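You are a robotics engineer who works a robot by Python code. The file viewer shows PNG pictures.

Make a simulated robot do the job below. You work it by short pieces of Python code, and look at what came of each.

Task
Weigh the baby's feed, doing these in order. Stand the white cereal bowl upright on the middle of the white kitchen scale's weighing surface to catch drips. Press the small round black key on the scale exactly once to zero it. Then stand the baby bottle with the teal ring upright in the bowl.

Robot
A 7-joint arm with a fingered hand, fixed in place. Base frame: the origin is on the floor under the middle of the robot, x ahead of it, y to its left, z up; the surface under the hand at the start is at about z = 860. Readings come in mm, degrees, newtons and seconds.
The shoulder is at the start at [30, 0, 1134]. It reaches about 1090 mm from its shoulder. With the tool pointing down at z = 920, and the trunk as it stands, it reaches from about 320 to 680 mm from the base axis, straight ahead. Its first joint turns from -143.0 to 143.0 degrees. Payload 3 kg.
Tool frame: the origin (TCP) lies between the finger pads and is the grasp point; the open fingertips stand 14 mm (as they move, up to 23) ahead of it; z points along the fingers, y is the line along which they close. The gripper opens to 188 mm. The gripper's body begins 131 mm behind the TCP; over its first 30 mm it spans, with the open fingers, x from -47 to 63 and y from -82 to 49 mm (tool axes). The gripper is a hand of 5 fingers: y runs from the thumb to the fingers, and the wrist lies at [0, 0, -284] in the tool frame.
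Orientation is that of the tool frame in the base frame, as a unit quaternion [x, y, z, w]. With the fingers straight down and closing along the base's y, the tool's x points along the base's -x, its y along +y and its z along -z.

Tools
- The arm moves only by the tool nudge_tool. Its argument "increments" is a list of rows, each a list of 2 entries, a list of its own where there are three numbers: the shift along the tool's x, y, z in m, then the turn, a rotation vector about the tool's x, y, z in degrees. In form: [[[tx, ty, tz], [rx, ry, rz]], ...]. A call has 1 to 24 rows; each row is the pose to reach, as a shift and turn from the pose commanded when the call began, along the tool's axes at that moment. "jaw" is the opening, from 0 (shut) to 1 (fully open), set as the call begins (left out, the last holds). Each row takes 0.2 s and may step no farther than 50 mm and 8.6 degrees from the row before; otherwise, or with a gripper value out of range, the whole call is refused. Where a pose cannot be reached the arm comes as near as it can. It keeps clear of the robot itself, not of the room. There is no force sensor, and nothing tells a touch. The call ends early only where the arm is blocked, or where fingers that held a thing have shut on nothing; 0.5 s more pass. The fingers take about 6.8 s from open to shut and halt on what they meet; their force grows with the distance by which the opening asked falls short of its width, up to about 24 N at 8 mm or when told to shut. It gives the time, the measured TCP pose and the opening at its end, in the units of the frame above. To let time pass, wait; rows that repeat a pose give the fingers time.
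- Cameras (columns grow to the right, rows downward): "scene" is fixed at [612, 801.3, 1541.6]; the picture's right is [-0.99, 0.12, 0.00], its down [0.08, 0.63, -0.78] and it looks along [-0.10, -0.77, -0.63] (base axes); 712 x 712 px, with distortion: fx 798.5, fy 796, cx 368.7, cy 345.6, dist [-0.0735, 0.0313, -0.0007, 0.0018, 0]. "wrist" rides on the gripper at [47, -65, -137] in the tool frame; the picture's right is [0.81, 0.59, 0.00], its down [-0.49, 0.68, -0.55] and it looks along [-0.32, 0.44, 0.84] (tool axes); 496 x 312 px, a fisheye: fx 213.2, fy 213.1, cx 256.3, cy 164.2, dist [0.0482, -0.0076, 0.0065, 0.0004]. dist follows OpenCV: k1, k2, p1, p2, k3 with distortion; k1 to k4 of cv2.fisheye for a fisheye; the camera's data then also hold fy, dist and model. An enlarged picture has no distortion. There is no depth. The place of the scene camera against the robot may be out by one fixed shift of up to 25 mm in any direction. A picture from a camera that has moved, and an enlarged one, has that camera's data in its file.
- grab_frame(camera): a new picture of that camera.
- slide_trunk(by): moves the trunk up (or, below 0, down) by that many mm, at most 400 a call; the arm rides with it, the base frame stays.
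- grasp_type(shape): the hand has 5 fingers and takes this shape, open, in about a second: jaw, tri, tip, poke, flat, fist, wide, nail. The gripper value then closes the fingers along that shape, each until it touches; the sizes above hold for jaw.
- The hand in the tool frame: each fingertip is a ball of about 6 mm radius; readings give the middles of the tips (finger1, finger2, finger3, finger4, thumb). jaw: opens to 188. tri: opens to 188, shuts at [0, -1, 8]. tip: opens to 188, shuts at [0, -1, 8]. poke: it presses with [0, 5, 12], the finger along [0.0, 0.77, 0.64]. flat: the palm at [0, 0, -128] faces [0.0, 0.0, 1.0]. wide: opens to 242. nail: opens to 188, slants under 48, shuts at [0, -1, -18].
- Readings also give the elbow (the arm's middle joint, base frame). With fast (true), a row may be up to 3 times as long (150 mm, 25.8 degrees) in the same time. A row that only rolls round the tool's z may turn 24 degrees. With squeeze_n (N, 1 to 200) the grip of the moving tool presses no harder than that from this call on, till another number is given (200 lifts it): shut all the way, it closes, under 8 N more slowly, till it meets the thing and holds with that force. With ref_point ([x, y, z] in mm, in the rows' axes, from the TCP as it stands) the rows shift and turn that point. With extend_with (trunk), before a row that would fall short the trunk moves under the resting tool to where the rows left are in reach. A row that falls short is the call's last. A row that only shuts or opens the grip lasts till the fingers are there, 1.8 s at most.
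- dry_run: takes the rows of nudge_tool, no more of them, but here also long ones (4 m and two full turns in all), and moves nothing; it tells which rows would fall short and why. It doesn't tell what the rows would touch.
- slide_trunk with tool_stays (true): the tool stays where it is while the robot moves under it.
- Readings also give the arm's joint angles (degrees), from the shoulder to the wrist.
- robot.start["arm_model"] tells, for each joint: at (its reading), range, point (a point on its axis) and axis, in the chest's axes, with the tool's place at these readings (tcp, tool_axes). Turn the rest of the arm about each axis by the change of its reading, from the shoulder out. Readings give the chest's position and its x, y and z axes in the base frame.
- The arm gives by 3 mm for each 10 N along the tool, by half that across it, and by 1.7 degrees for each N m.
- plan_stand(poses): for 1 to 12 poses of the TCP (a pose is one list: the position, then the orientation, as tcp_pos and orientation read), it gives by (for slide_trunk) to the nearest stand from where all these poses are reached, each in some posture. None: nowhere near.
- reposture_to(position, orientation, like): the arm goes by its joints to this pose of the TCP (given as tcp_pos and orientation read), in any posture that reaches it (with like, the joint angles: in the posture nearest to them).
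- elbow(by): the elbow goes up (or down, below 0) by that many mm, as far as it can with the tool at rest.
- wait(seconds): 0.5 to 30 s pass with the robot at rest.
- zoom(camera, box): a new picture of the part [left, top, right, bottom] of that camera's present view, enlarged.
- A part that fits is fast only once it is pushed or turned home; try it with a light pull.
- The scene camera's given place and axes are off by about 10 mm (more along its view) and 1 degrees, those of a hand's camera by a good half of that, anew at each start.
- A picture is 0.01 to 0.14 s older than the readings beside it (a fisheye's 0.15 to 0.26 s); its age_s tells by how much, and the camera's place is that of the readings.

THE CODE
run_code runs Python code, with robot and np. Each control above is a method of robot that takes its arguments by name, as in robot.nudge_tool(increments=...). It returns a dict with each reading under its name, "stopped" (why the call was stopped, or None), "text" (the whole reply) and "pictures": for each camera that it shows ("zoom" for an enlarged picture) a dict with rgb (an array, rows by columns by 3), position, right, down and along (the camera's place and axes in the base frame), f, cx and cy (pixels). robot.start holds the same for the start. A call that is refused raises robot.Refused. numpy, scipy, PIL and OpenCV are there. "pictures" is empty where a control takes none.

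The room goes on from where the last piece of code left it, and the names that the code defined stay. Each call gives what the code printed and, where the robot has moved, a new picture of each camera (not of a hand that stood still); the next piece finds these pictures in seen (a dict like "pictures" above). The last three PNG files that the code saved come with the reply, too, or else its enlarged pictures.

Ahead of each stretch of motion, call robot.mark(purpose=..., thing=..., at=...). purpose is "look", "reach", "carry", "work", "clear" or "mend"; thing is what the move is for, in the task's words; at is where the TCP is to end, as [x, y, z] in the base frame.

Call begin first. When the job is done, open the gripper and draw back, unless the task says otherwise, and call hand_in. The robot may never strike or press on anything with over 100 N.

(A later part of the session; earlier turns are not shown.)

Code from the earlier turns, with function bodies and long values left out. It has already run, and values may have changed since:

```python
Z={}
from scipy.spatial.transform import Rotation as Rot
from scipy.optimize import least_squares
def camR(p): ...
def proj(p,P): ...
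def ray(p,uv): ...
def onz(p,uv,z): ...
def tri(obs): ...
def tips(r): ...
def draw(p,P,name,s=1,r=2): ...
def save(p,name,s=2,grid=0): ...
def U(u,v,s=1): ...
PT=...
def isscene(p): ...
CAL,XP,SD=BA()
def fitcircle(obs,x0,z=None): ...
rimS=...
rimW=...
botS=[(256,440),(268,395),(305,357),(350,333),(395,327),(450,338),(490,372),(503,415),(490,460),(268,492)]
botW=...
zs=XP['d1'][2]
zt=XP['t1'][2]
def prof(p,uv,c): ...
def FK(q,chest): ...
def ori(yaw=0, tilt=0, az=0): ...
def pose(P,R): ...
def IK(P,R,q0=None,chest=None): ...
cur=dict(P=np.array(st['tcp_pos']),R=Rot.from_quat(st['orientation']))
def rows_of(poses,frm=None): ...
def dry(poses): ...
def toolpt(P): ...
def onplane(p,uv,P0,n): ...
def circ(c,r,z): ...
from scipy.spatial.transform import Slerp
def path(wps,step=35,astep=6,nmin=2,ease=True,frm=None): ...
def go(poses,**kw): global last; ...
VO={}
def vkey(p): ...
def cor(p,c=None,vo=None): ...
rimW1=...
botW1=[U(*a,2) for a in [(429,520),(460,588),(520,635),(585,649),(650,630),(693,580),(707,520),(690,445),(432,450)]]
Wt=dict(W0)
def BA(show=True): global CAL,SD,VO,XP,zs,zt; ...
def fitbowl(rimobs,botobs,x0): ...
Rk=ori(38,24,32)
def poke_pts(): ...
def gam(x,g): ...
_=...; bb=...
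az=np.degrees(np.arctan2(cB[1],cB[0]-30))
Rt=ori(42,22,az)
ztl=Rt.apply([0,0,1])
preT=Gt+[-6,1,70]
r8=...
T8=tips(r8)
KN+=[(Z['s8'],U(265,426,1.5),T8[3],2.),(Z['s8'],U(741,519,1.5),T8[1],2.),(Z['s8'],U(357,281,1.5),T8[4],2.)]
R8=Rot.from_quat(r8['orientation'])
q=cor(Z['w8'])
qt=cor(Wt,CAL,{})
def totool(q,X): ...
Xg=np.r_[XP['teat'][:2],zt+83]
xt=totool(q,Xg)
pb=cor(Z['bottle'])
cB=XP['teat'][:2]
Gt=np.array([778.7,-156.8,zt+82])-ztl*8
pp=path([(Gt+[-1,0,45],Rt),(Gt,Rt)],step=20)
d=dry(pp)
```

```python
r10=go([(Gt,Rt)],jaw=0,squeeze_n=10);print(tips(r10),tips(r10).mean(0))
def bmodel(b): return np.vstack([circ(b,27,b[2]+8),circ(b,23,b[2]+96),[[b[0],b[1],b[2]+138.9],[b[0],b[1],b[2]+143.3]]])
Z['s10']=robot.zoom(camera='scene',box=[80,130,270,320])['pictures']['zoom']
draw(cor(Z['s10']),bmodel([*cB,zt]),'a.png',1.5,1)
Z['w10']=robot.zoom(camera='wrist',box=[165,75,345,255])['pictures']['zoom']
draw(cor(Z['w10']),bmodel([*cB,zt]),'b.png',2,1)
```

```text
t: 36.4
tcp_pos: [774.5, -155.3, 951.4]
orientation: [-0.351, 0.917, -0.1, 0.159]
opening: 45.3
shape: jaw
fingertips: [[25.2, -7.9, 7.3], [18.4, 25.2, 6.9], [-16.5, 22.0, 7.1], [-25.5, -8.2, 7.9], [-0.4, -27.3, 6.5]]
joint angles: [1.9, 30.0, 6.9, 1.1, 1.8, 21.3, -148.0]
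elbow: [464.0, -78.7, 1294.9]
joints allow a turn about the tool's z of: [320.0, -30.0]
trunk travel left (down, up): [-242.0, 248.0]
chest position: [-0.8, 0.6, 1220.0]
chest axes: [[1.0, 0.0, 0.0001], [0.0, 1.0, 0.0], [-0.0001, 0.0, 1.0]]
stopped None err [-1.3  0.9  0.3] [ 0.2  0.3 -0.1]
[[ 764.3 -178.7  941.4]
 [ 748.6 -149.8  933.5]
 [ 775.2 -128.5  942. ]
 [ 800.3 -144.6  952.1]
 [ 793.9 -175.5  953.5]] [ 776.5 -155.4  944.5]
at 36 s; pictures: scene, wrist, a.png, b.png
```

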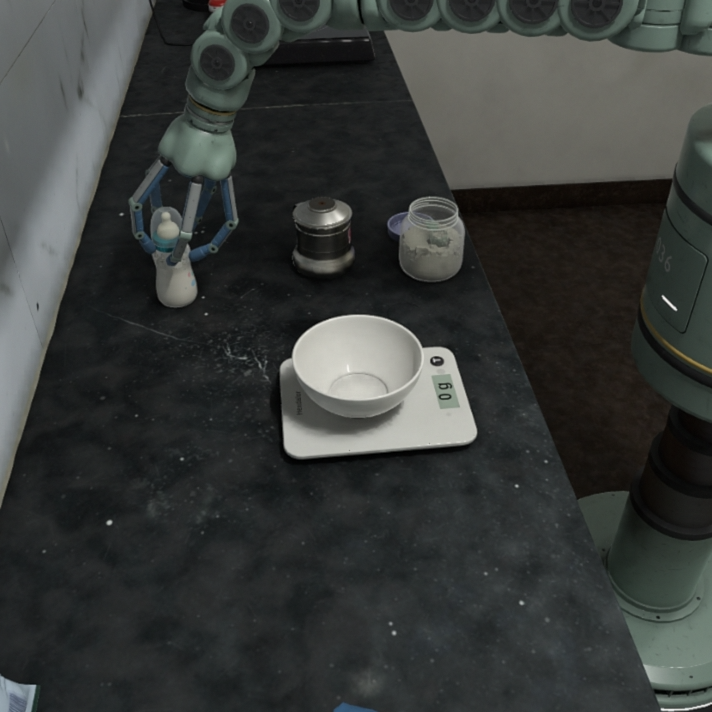

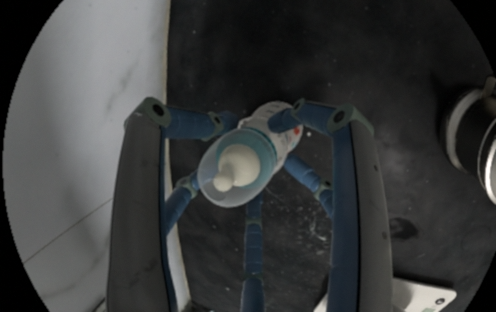

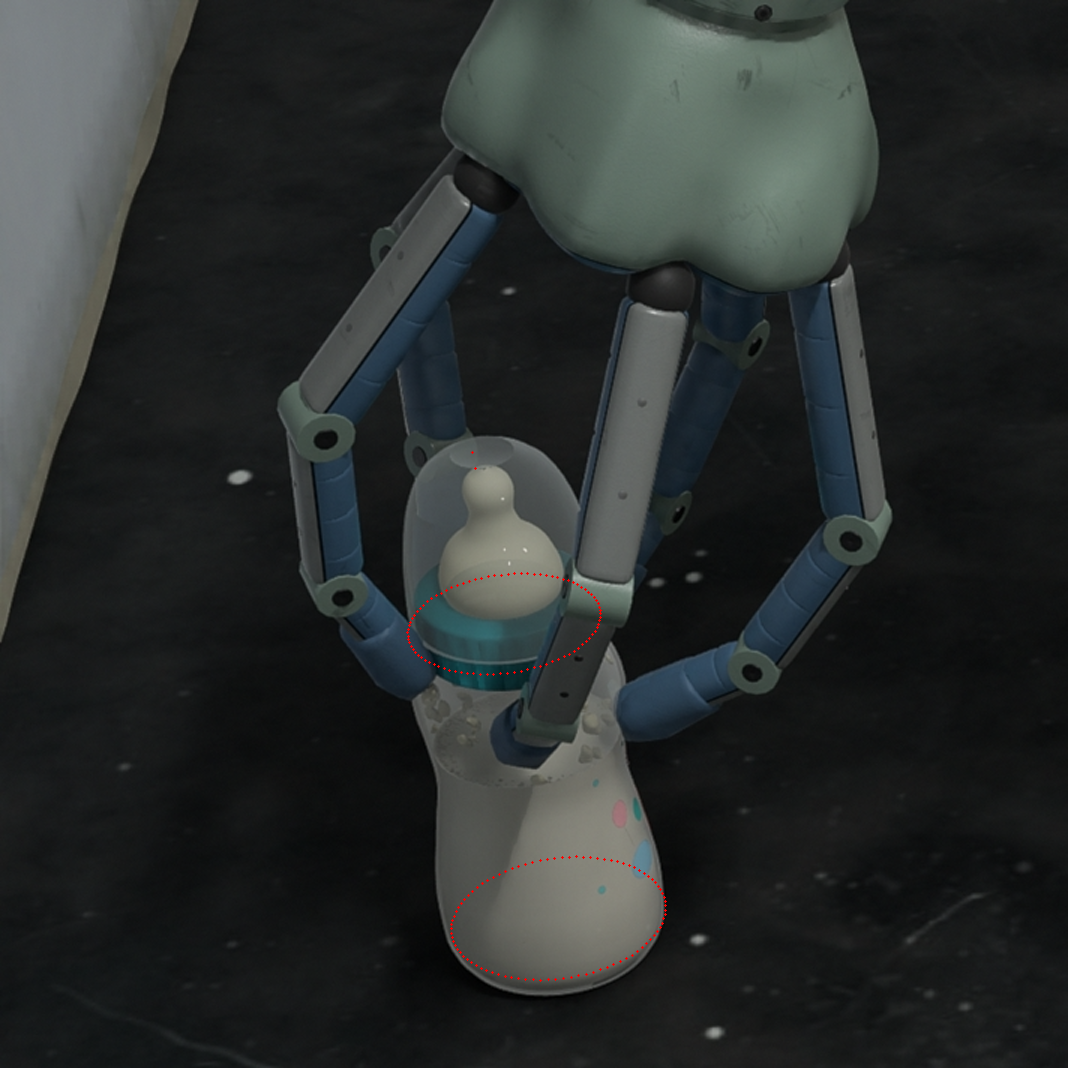

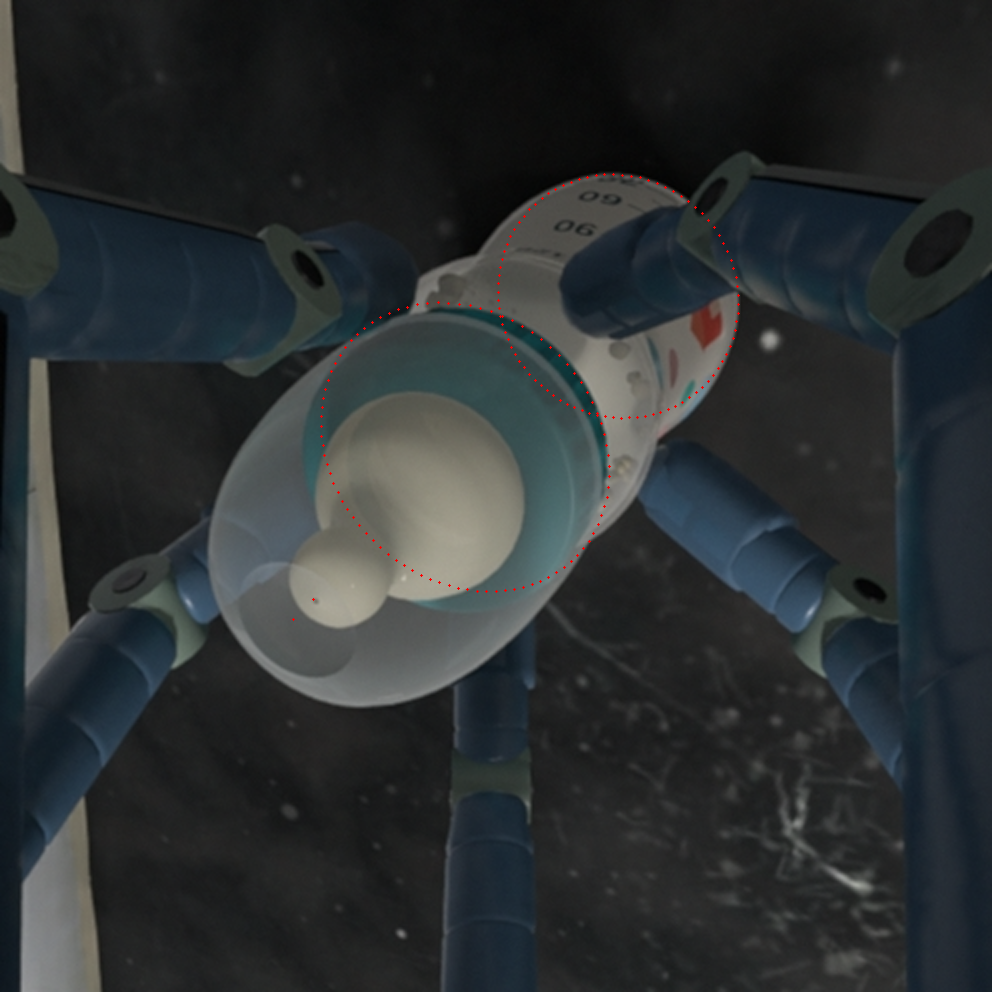

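```python
rim,_=fitcircle([(Z['bowl'],rimS),(Z['wb'],rimW),(Z['w1b'],rimW1)],[730,300,930,80])
bot,_=fitcircle([(Z['bowl'],botS),(Z['wb'],botW),(Z['w1b'],botW1)],[730,300,870,35]); dz=zs-zt; zf=bot[2]+dz
cN,_=fitcircle([(Z['s5'],[U(*a,1.5) for a in [(86,645),(105,578),(170,518),(260,483),(340,476),(430,486),(520,528),(575,590),(587,640),(565,710),(490,772),(350,803),(220,785),(120,720)]])],[549,102,0,74],z=rim[2]+dz);print(cN,_,zf)
cN=cN[:2]
Pf=Gt+np.r_[cN-cB,zf-zt]
pp=path([(Gt+[-5,2,45],Rt),(Gt+[-60,55,108],Rt),(Pf+[55,-62,92],Rt),(Pf+[4,-5,72],Rt),(Pf+[0,0,25],Rt)],step=24)
d=dry(pp);print(len(pp),d,Pf)
RM=circ(cN,rim[3],rim[2]+dz)
print('clear',min(np.linalg.norm(circ(cB+(P-Gt)[:2],27,zt+(P-Gt)[2])[:,None]-RM[None],axis=2).min() for P,_ in pp))
if d.startswith('every'):
    robot.mark(purpose='carry',thing='baby bottle with the teal ring',at=Pf.tolist())
    r11=go(pp);print(tips(r11))
    Z['s11']=robot.zoom(camera='scene',box=[270,230,470,430])['pictures']['zoom']
    draw(cor(Z['s11']),bmodel([*cN,zf+25]),'a.png',1.5,1)
    Z['w11']=robot.zoom(camera='wrist',box=[165,75,345,255])['pictures']['zoom']
    draw(cor(Z['w11']),np.vstack([bmodel([*cN,zf+25]),circ(cN,bot[3],zf)]),'b.png',2,1)
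```

```text
[548.5 100.9   2.2  75. ] 1.1904982593960654 888.9865359971614
21 every row is in reach
fingertips at the last pose, as now bent (base frame): [[537.0, 77.0, 994.0], [522.0, 106.0, 985.0], [548.0, 127.0, 994.0], [573.0, 112.0, 1005.0], [566.0, 80.0, 1005.0]] [547.  100.3 978.4]
clear 29.957596526249677
t: 41.1
tcp_pos: [546.2, 100.4, 1003.8]
orientation: [-0.351, 0.917, -0.102, 0.161]
opening: 45.0
shape: jaw
fingertips: [[25.2, -7.9, 7.3], [17.8, 24.1, 7.3], [-15.4, 21.5, 7.2], [-24.9, -8.4, 6.8], [-0.4, -27.3, 6.5]]
joint angles: [-13.1, 12.1, -7.8, 27.6, -0.6, 4.8, -106.8]
elbow: [318.2, 116.7, 1470.4]
joints allow a turn about the tool's z of: [320.0, -110.0]
trunk travel left (down, up): [-242.0, 248.0]
chest position: [-0.7, 0.7, 1220.0]
chest axes: [[1.0, 0.0, 0.0], [0.0, 1.0, -0.0001], [0.0, 0.0001, 1.0]]
stopped None err [-0.8  0.1  0.4] [ 0.1  0.  -0.1]
[[ 536.    77.   993.8]
 [ 521.7  105.5  985.8]
 [ 546.5  126.   994.1]
 [ 571.3  110.6 1005.6]
 [ 565.5   80.2 1006.1]]
at 41 s; pictures: scene, wrist, a.png, b.png
```

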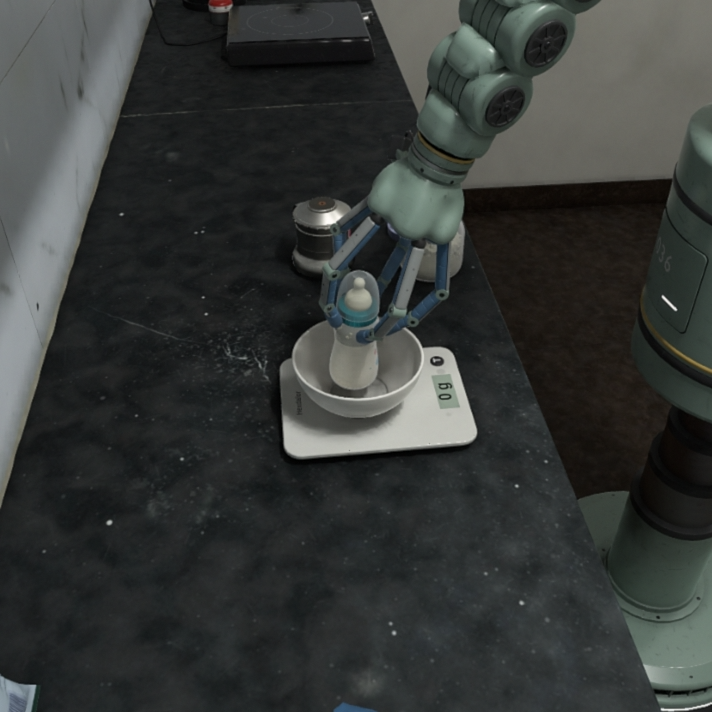

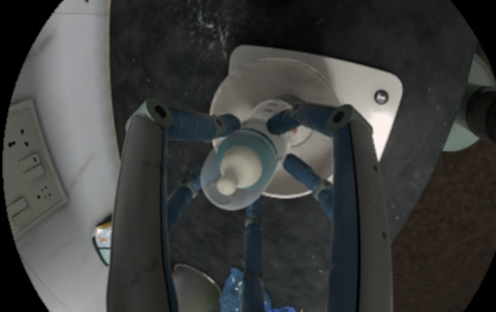

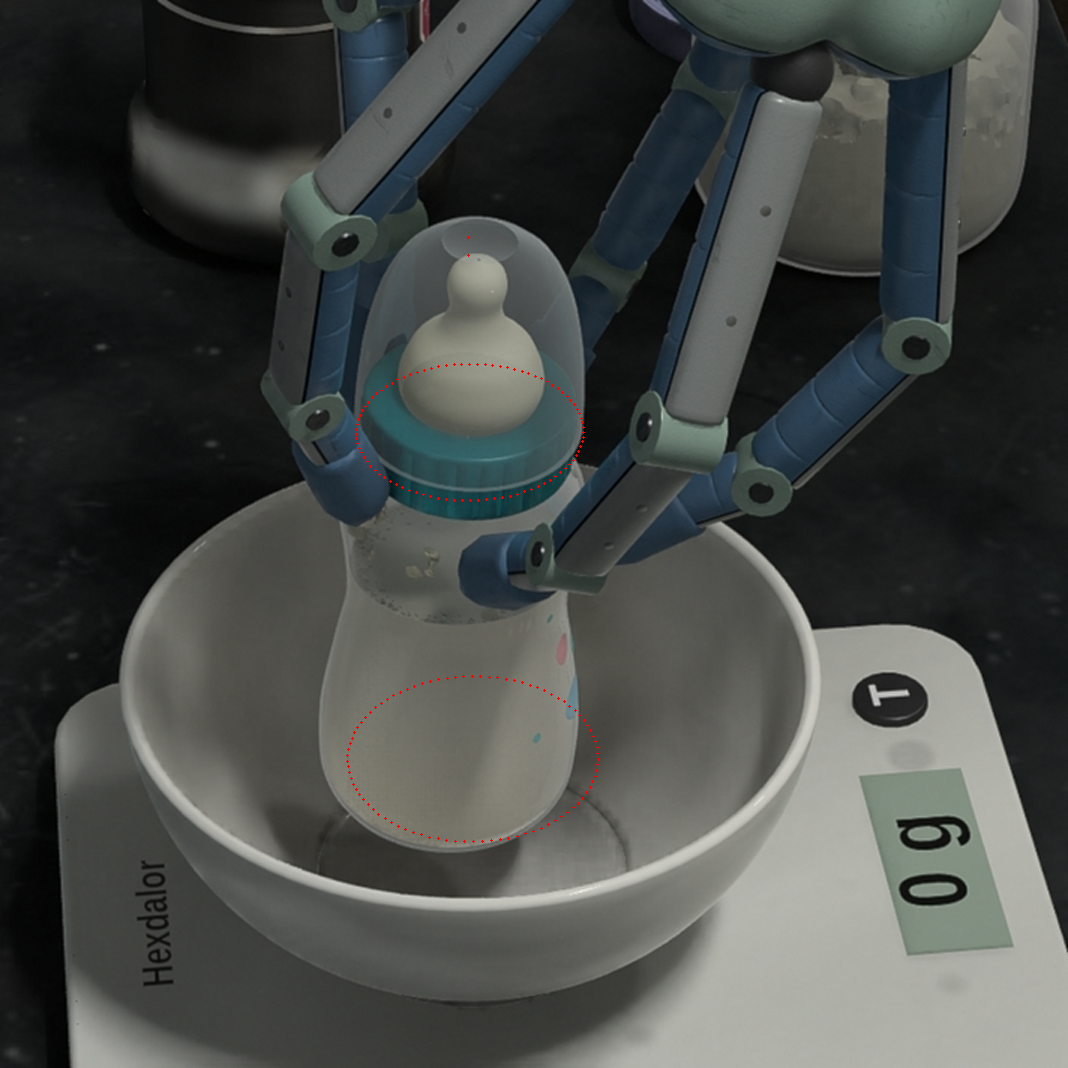

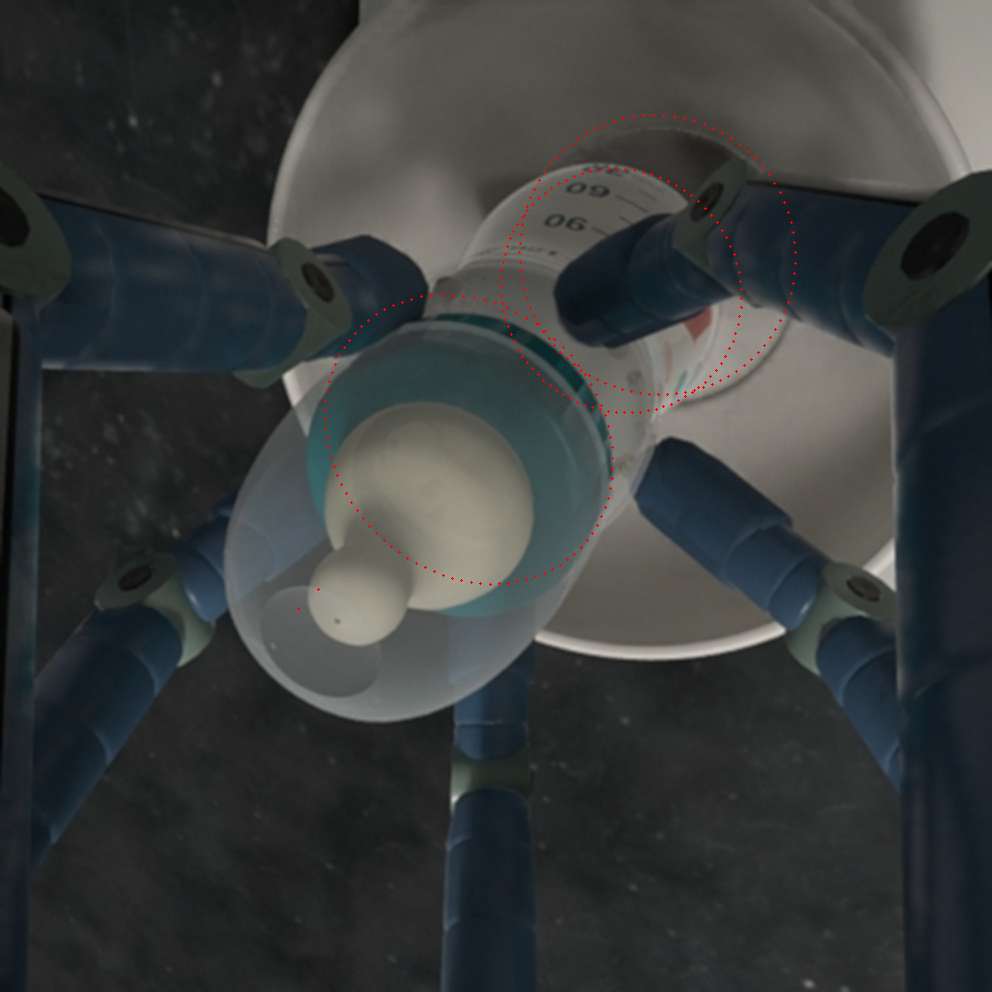

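```python
PT['t9'][1].append((Z['w9'],U(769,342,2)));PT['teat'][1].append((Z['w9'],U(316,599,2)));BA()
cB=XP['teat'][:2]; B0=np.r_[cB,zt]
def oncyl(p,uv,c,r):
    d=ray(p,uv)[0];o=p['position'];A=d[:2]@d[:2];Bq=2*(o[:2]-c)@d[:2];C=(o[:2]-c)@(o[:2]-c)-r*r
    return o+d*(-Bq-np.sqrt(Bq*Bq-4*A*C))/(2*A)
L60=oncyl(cor(Z['w9']),U(602,204,2),cB,26.6);print(L60,oncyl(cor(Z['w8']),U(684,245,2),cB,26.6))
rimN=[U(*a,1.5) for a in [(119,680),(140,598),(220,521),(765,575),(810,630),(820,685),(795,775),(700,865),(480,911),(300,888),(160,790)]]
cN,_=fitcircle([(Z['s11'],rimN)],[549,102,0,74],z=rim[2]+dz);print(cN,_);cN=cN[:2]
def fv(x):
    q=cor(Z['w11'],CAL,{vkey(Z['w11']):np.r_[x,0,0,0]});r=[]
    for uvs,z,rad in [([(270,230),(300,105),(350,25),(580,649),(670,660),(770,641),(945,115),(880,30)],rim[2]+dz,75),([(665,127),(720,138),(700,398),(750,373),(785,325)],zf,bot[3])]:
        r+=list(np.linalg.norm(onz(q,[U(*a,2) for a in uvs],z)[:,:2]-cN,axis=1)-rad)
    return np.r_[r,x*.3]
s=least_squares(fv,np.zeros(3));print(s.x,np.abs(s.fun).max());VO[vkey(Z['w11'])]=np.r_[s.x,0,0,0]
ob=[(Z['s11'],U(478.5,260,1.5),XP['teat']),(Z['s11'],U(537,738,1.5),XP['bdot']),(Z['s11'],U(561,649,1.5),XP['bpink']),(Z['w11'],U(337,621,2),XP['teat']),(Z['w11'],U(588,189,2),L60)]
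def fp(x):
    R=Rot.from_rotvec(np.radians(x[3:]));return np.r_[np.concatenate([np.cross(x[:3]+R.apply(X-B0)-cor(p)['position'],ray(cor(p),uv)[0]) for p,uv,X in ob]),x[5]*.1]
s=least_squares(fp,np.r_[cN,zf+25,0,0,0]);bp=s.x;print(bp,np.abs(s.fun).max(),zf)
```

```text
cost 16.31111763139886 cal [-9.1  1.9 21.4  0.3  0.1  0.2  0.4  1.1 -2.8 -0.3 -0.5  0. ] z [861.7 879.9] [1.  1.1]
[[-1.1 -0.   0.3 -0.   0.1  0. ]
 [-0.6 -0.4 -0.6 -0.1  0.3  0.1]
 [-0.9 -0.6 -0.3  0.1  0.   0.2]
 [ 1.6 -0.  -2.9 -0.2 -0.2 -0.4]
 [ 1.   0.9  0.2  0.  -0.   0. ]
 [ 0.4 -0.1 -0.6  0.  -0.1 -0.1]]
key [444.3  45.7 882.2] [0.8 1.  1.2] [0.3 0.2 0.2 0.1]
bdot [ 761.7 -133.2  892.7] [1.4 1.9 1.9] [0.1 0.1]
[3.1, 1.5, 1.7, 1.3, 0.6, 0.6, 0.8, 1.5, 2.1, 1.9, 0.7, 0.5]
[ 777.3 -182.   894.3] [ 778.4 -182.   891.7]
[549.5 102.4 563.3  74.4] 2.171616219600054
[-2.6 -0.9 -1.3] 1.048596770547661
[555.1  98.7 915.1  -2.2  -3.1   1.6] 0.7440292516152951 888.9865359971614
at 41 s; pictures: none, as the robot has not moved
```

```python
Rc=Rot.from_rotvec(np.radians([-bp[3],-bp[4],0]))
Rf=Rc*Rt; cF=np.array([549,101.7]); Pf=np.r_[cF,zf-0.3]+Rc.apply(cur['P']-bp[:3])
robot.mark(purpose='carry',thing='baby bottle with the teal ring',at=Pf.tolist())
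r12=go(path([(Pf+[0,0,7],Rf),(Pf,Rf)],step=7));print(tips(r12))
Z['s12']=robot.zoom(camera='scene',box=[270,230,470,430])['pictures']['zoom']
draw(cor(Z['s12']),bmodel([*cF,zf]),'a.png',1.5,1)
Z['w12']=robot.zoom(camera='wrist',box=[165,75,345,255])['pictures']['zoom']
draw(cor(Z['w12']),np.vstack([bmodel([*cF,zf]),circ(cF,bot[3],zf)]),'b.png',2,1)
```

```text
t: 42.8
tcp_pos: [545.9, 100.1, 977.1]
orientation: [-0.35, 0.923, -0.076, 0.143]
opening: 44.7
shape: jaw
fingertips: [[25.2, -7.9, 7.3], [17.8, 24.1, 7.3], [-16.6, 22.2, 6.7], [-24.9, -8.4, 6.8], [-0.4, -27.3, 6.5]]
joint angles: [-12.3, 13.5, -5.1, 26.9, -2.6, 4.9, -109.1]
elbow: [342.2, 101.4, 1452.9]
joints allow a turn about the tool's z of: [320.0, -100.0]
trunk travel left (down, up): [-242.0, 248.0]
chest position: [-0.6, 0.6, 1220.0]
chest axes: [[1.0, 0.0, -0.0001], [0.0, 1.0, 0.0], [0.0001, 0.0, 1.0]]
stopped None err [ 0.3  0.2 -0.2] [-0.1 -0.  -0.2]
[[535.1  77.1 966.8]
 [520.5 105.8 960.6]
 [546.  127.4 968.9]
 [571.1 110.2 977.9]
 [565.3  79.8 977.6]]
at 43 s; pictures: scene, wrist, a.png, b.png
```

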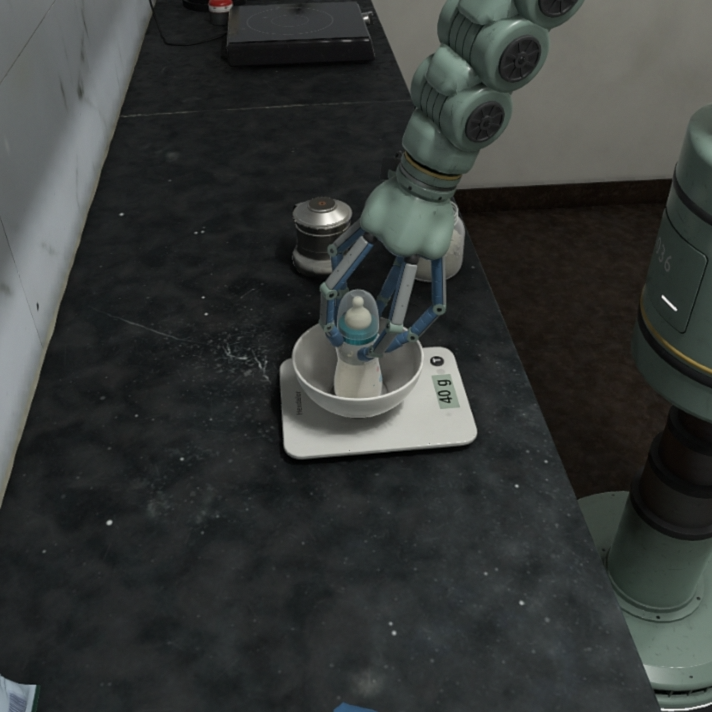

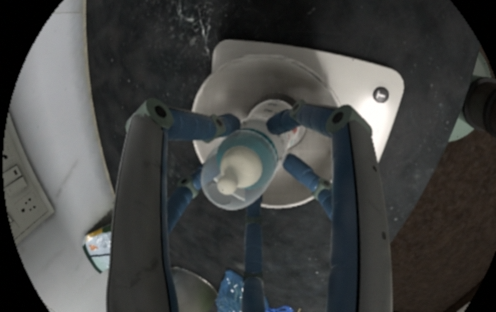

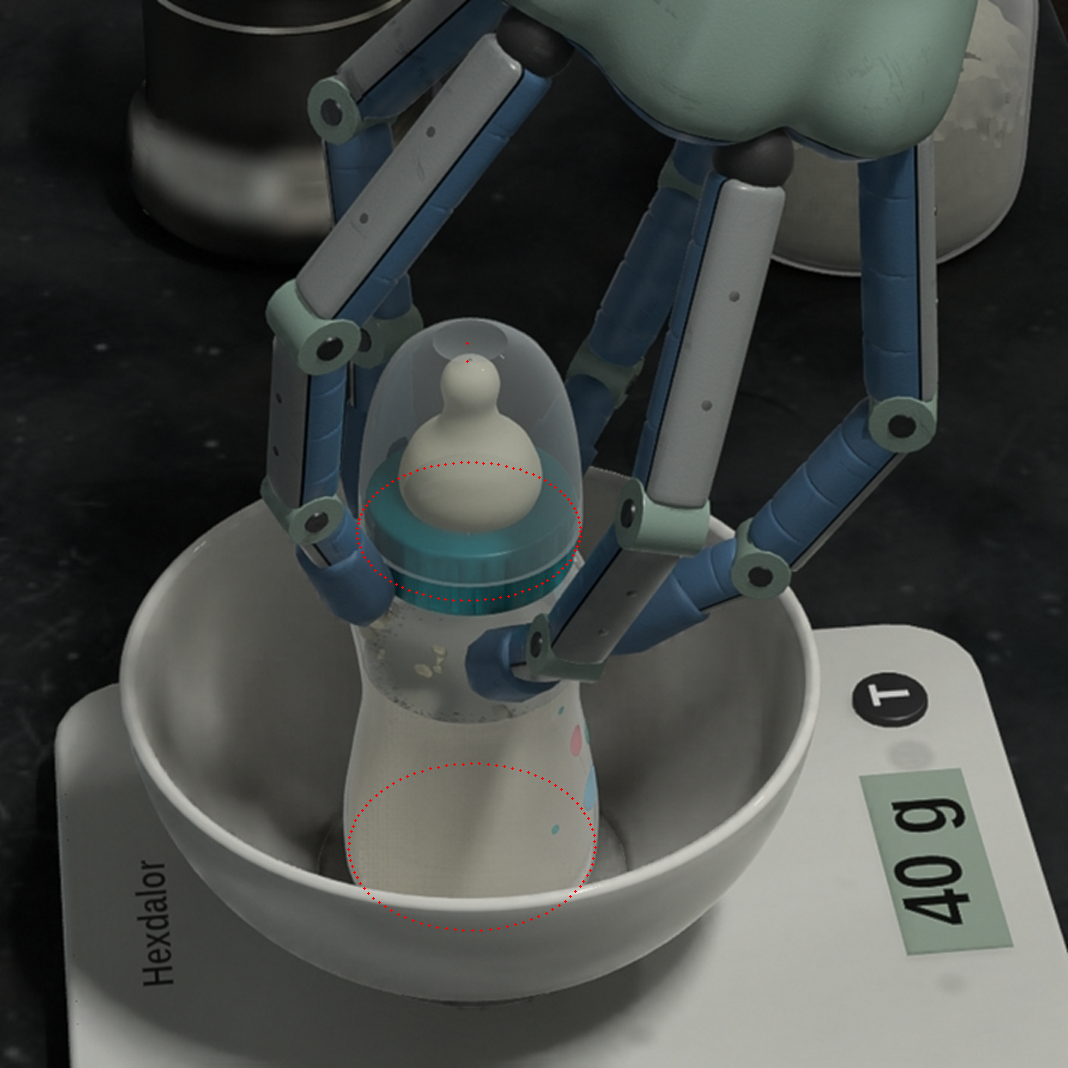

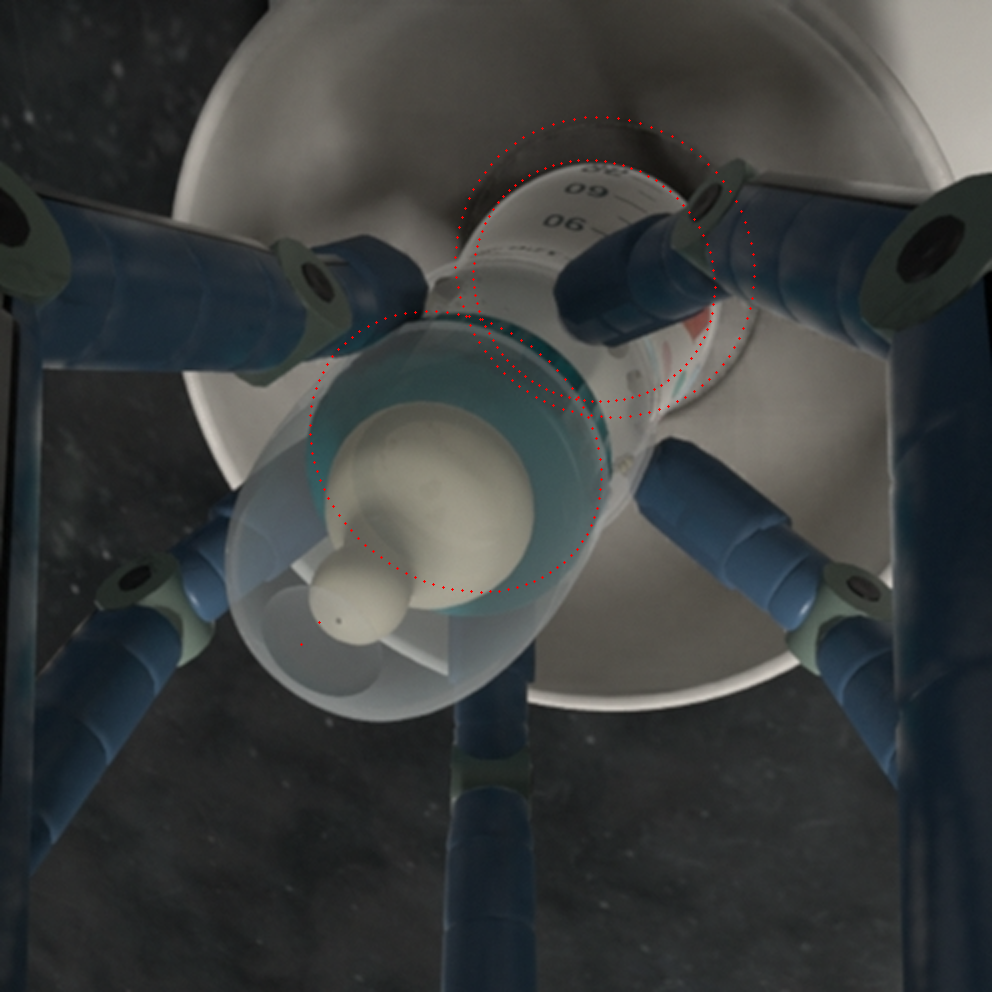

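```python
E=Pf+[-35,0,160]
robot.mark(purpose='clear',thing='baby bottle with the teal ring',at=E.tolist())
r=go([(Pf,Rf)],jaw=0.45)
rad=np.hypot(*np.array(r['fingertips'])[:,:2].T);print(rad)
if rad.min()>42 and not r['stopped']:
    r13=go(path([(Pf+[0,0,90],Rf),(E,Rf)],step=24),jaw=0.75)
save(robot.zoom(camera='scene',box=[270,260,490,480])['pictures']['zoom'],'a.png',1.5)
save(robot.zoom(camera='wrist',box=[170,20,370,200])['pictures']['zoom'],'b.png',2)
```

```text
t: 44.1
tcp_pos: [545.8, 100.1, 977.1]
orientation: [-0.35, 0.923, -0.076, 0.143]
opening: 83.5
shape: jaw
fingertips: [[46.6, -14.6, 8.2], [29.2, 39.2, 8.0], [-27.4, 38.6, 8.5], [-45.9, -14.6, 8.2], [-0.9, -49.0, 7.8]]
joint angles: [-12.3, 13.5, -5.0, 26.9, -2.6, 4.9, -109.1]
elbow: [342.2, 101.4, 1452.9]
joints allow a turn about the tool's z of: [320.0, -100.0]
trunk travel left (down, up): [-242.0, 248.0]
chest position: [-0.7, 0.6, 1220.0]
chest axes: [[1.0, 0.0, 0.0], [0.0, 1.0, 0.0], [0.0, 0.0, 1.0]]
stopped None err [ 0.2  0.2 -0.2] [-0.1 -0.  -0.2]
[48.8 48.9 47.3 48.2 49. ]
t: 46.6
tcp_pos: [511.0, 99.9, 1137.6]
orientation: [-0.351, 0.922, -0.075, 0.143]
opening: 136.0
shape: jaw
fingertips: [[72.6, -24.1, 8.2], [44.8, 61.3, 7.5], [-44.5, 62.3, 7.7], [-73.6, -23.5, 6.6], [0.0, -77.3, 8.4]]
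joint angles: [-15.3, 6.1, -2.1, 26.3, -5.4, 13.2, -110.7]
elbow: [252.5, 75.5, 1564.3]
joints allow a turn about the tool's z of: [320.0, -90.0]
trunk travel left (down, up): [-242.0, 248.0]
chest position: [-0.8, 0.6, 1220.0]
chest axes: [[1.0, 0.0, 0.0001], [0.0, 1.0, 0.0], [-0.0001, 0.0, 1.0]]
stopped None err [ 0.4 -0.   0.3] [-0.  0. -0.]
at 47 s; pictures: scene, wrist, a.png, b.png
```

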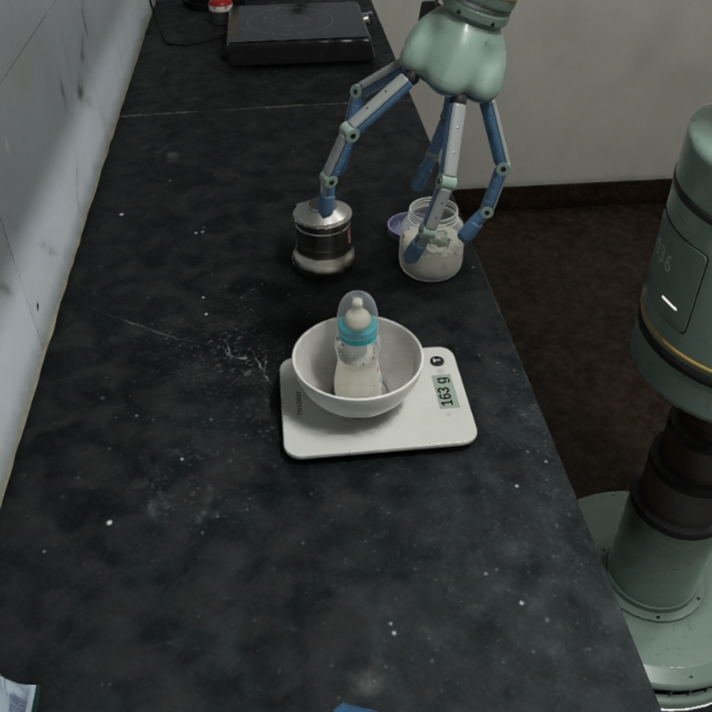

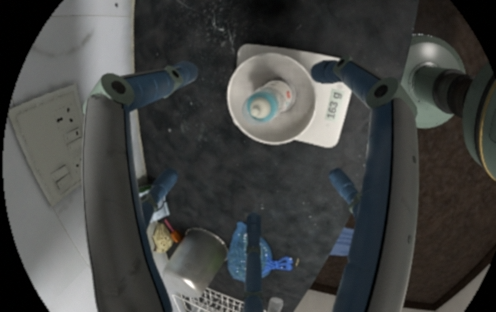

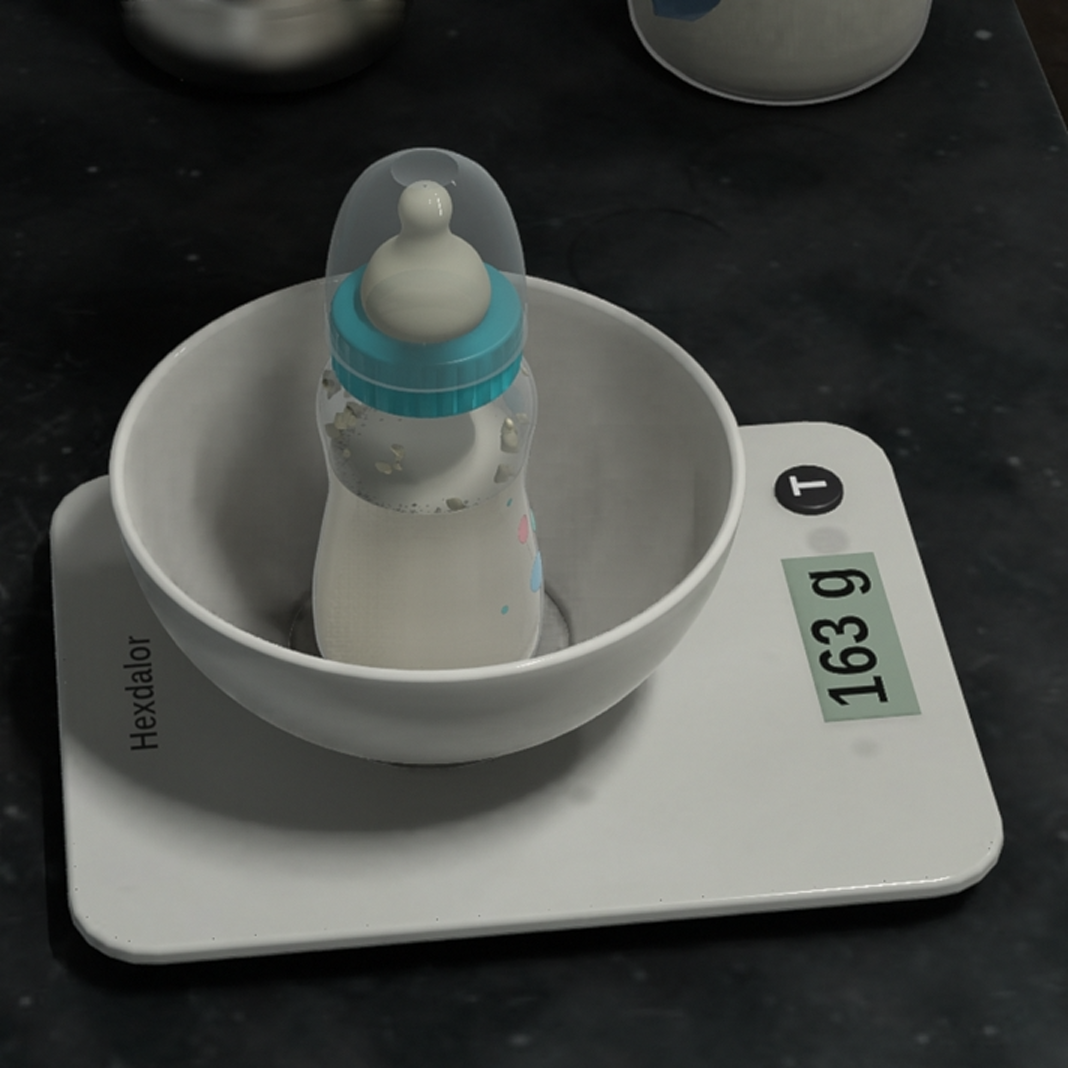

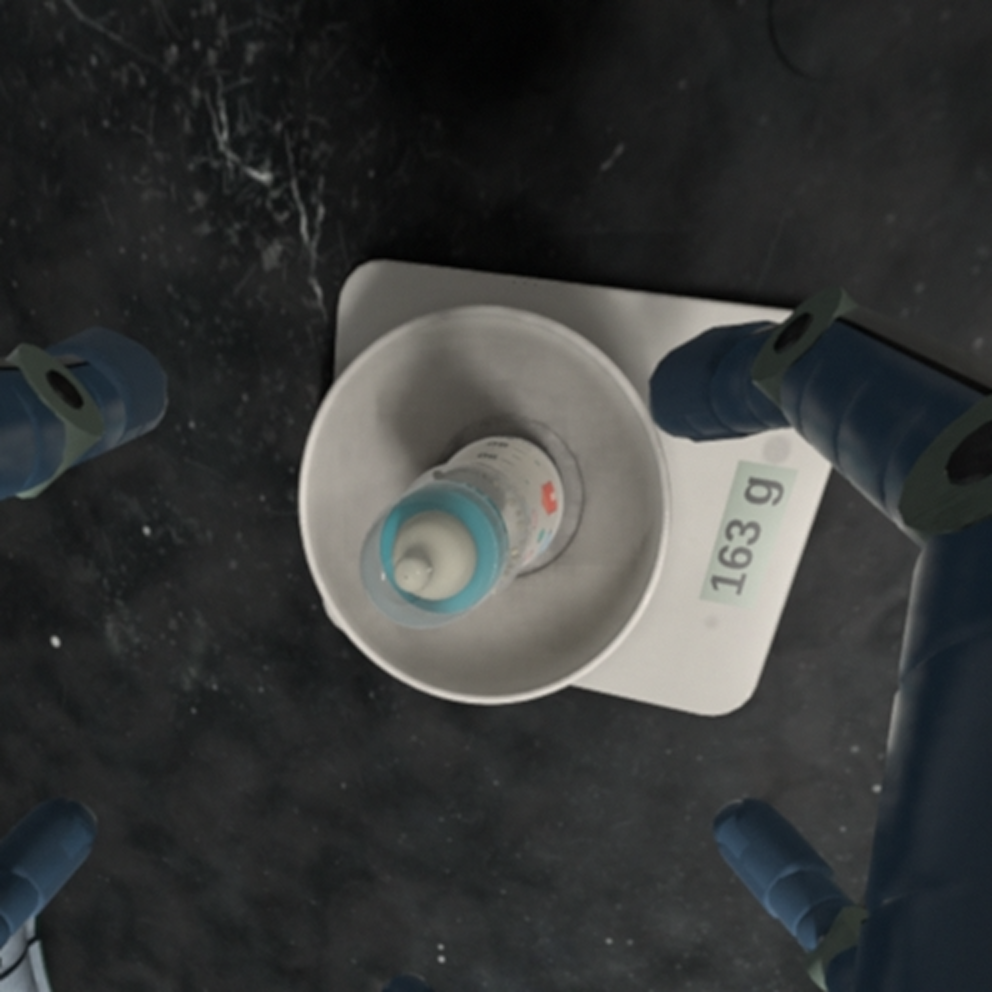

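Request:
hand_in()

```text
Handed in.
```

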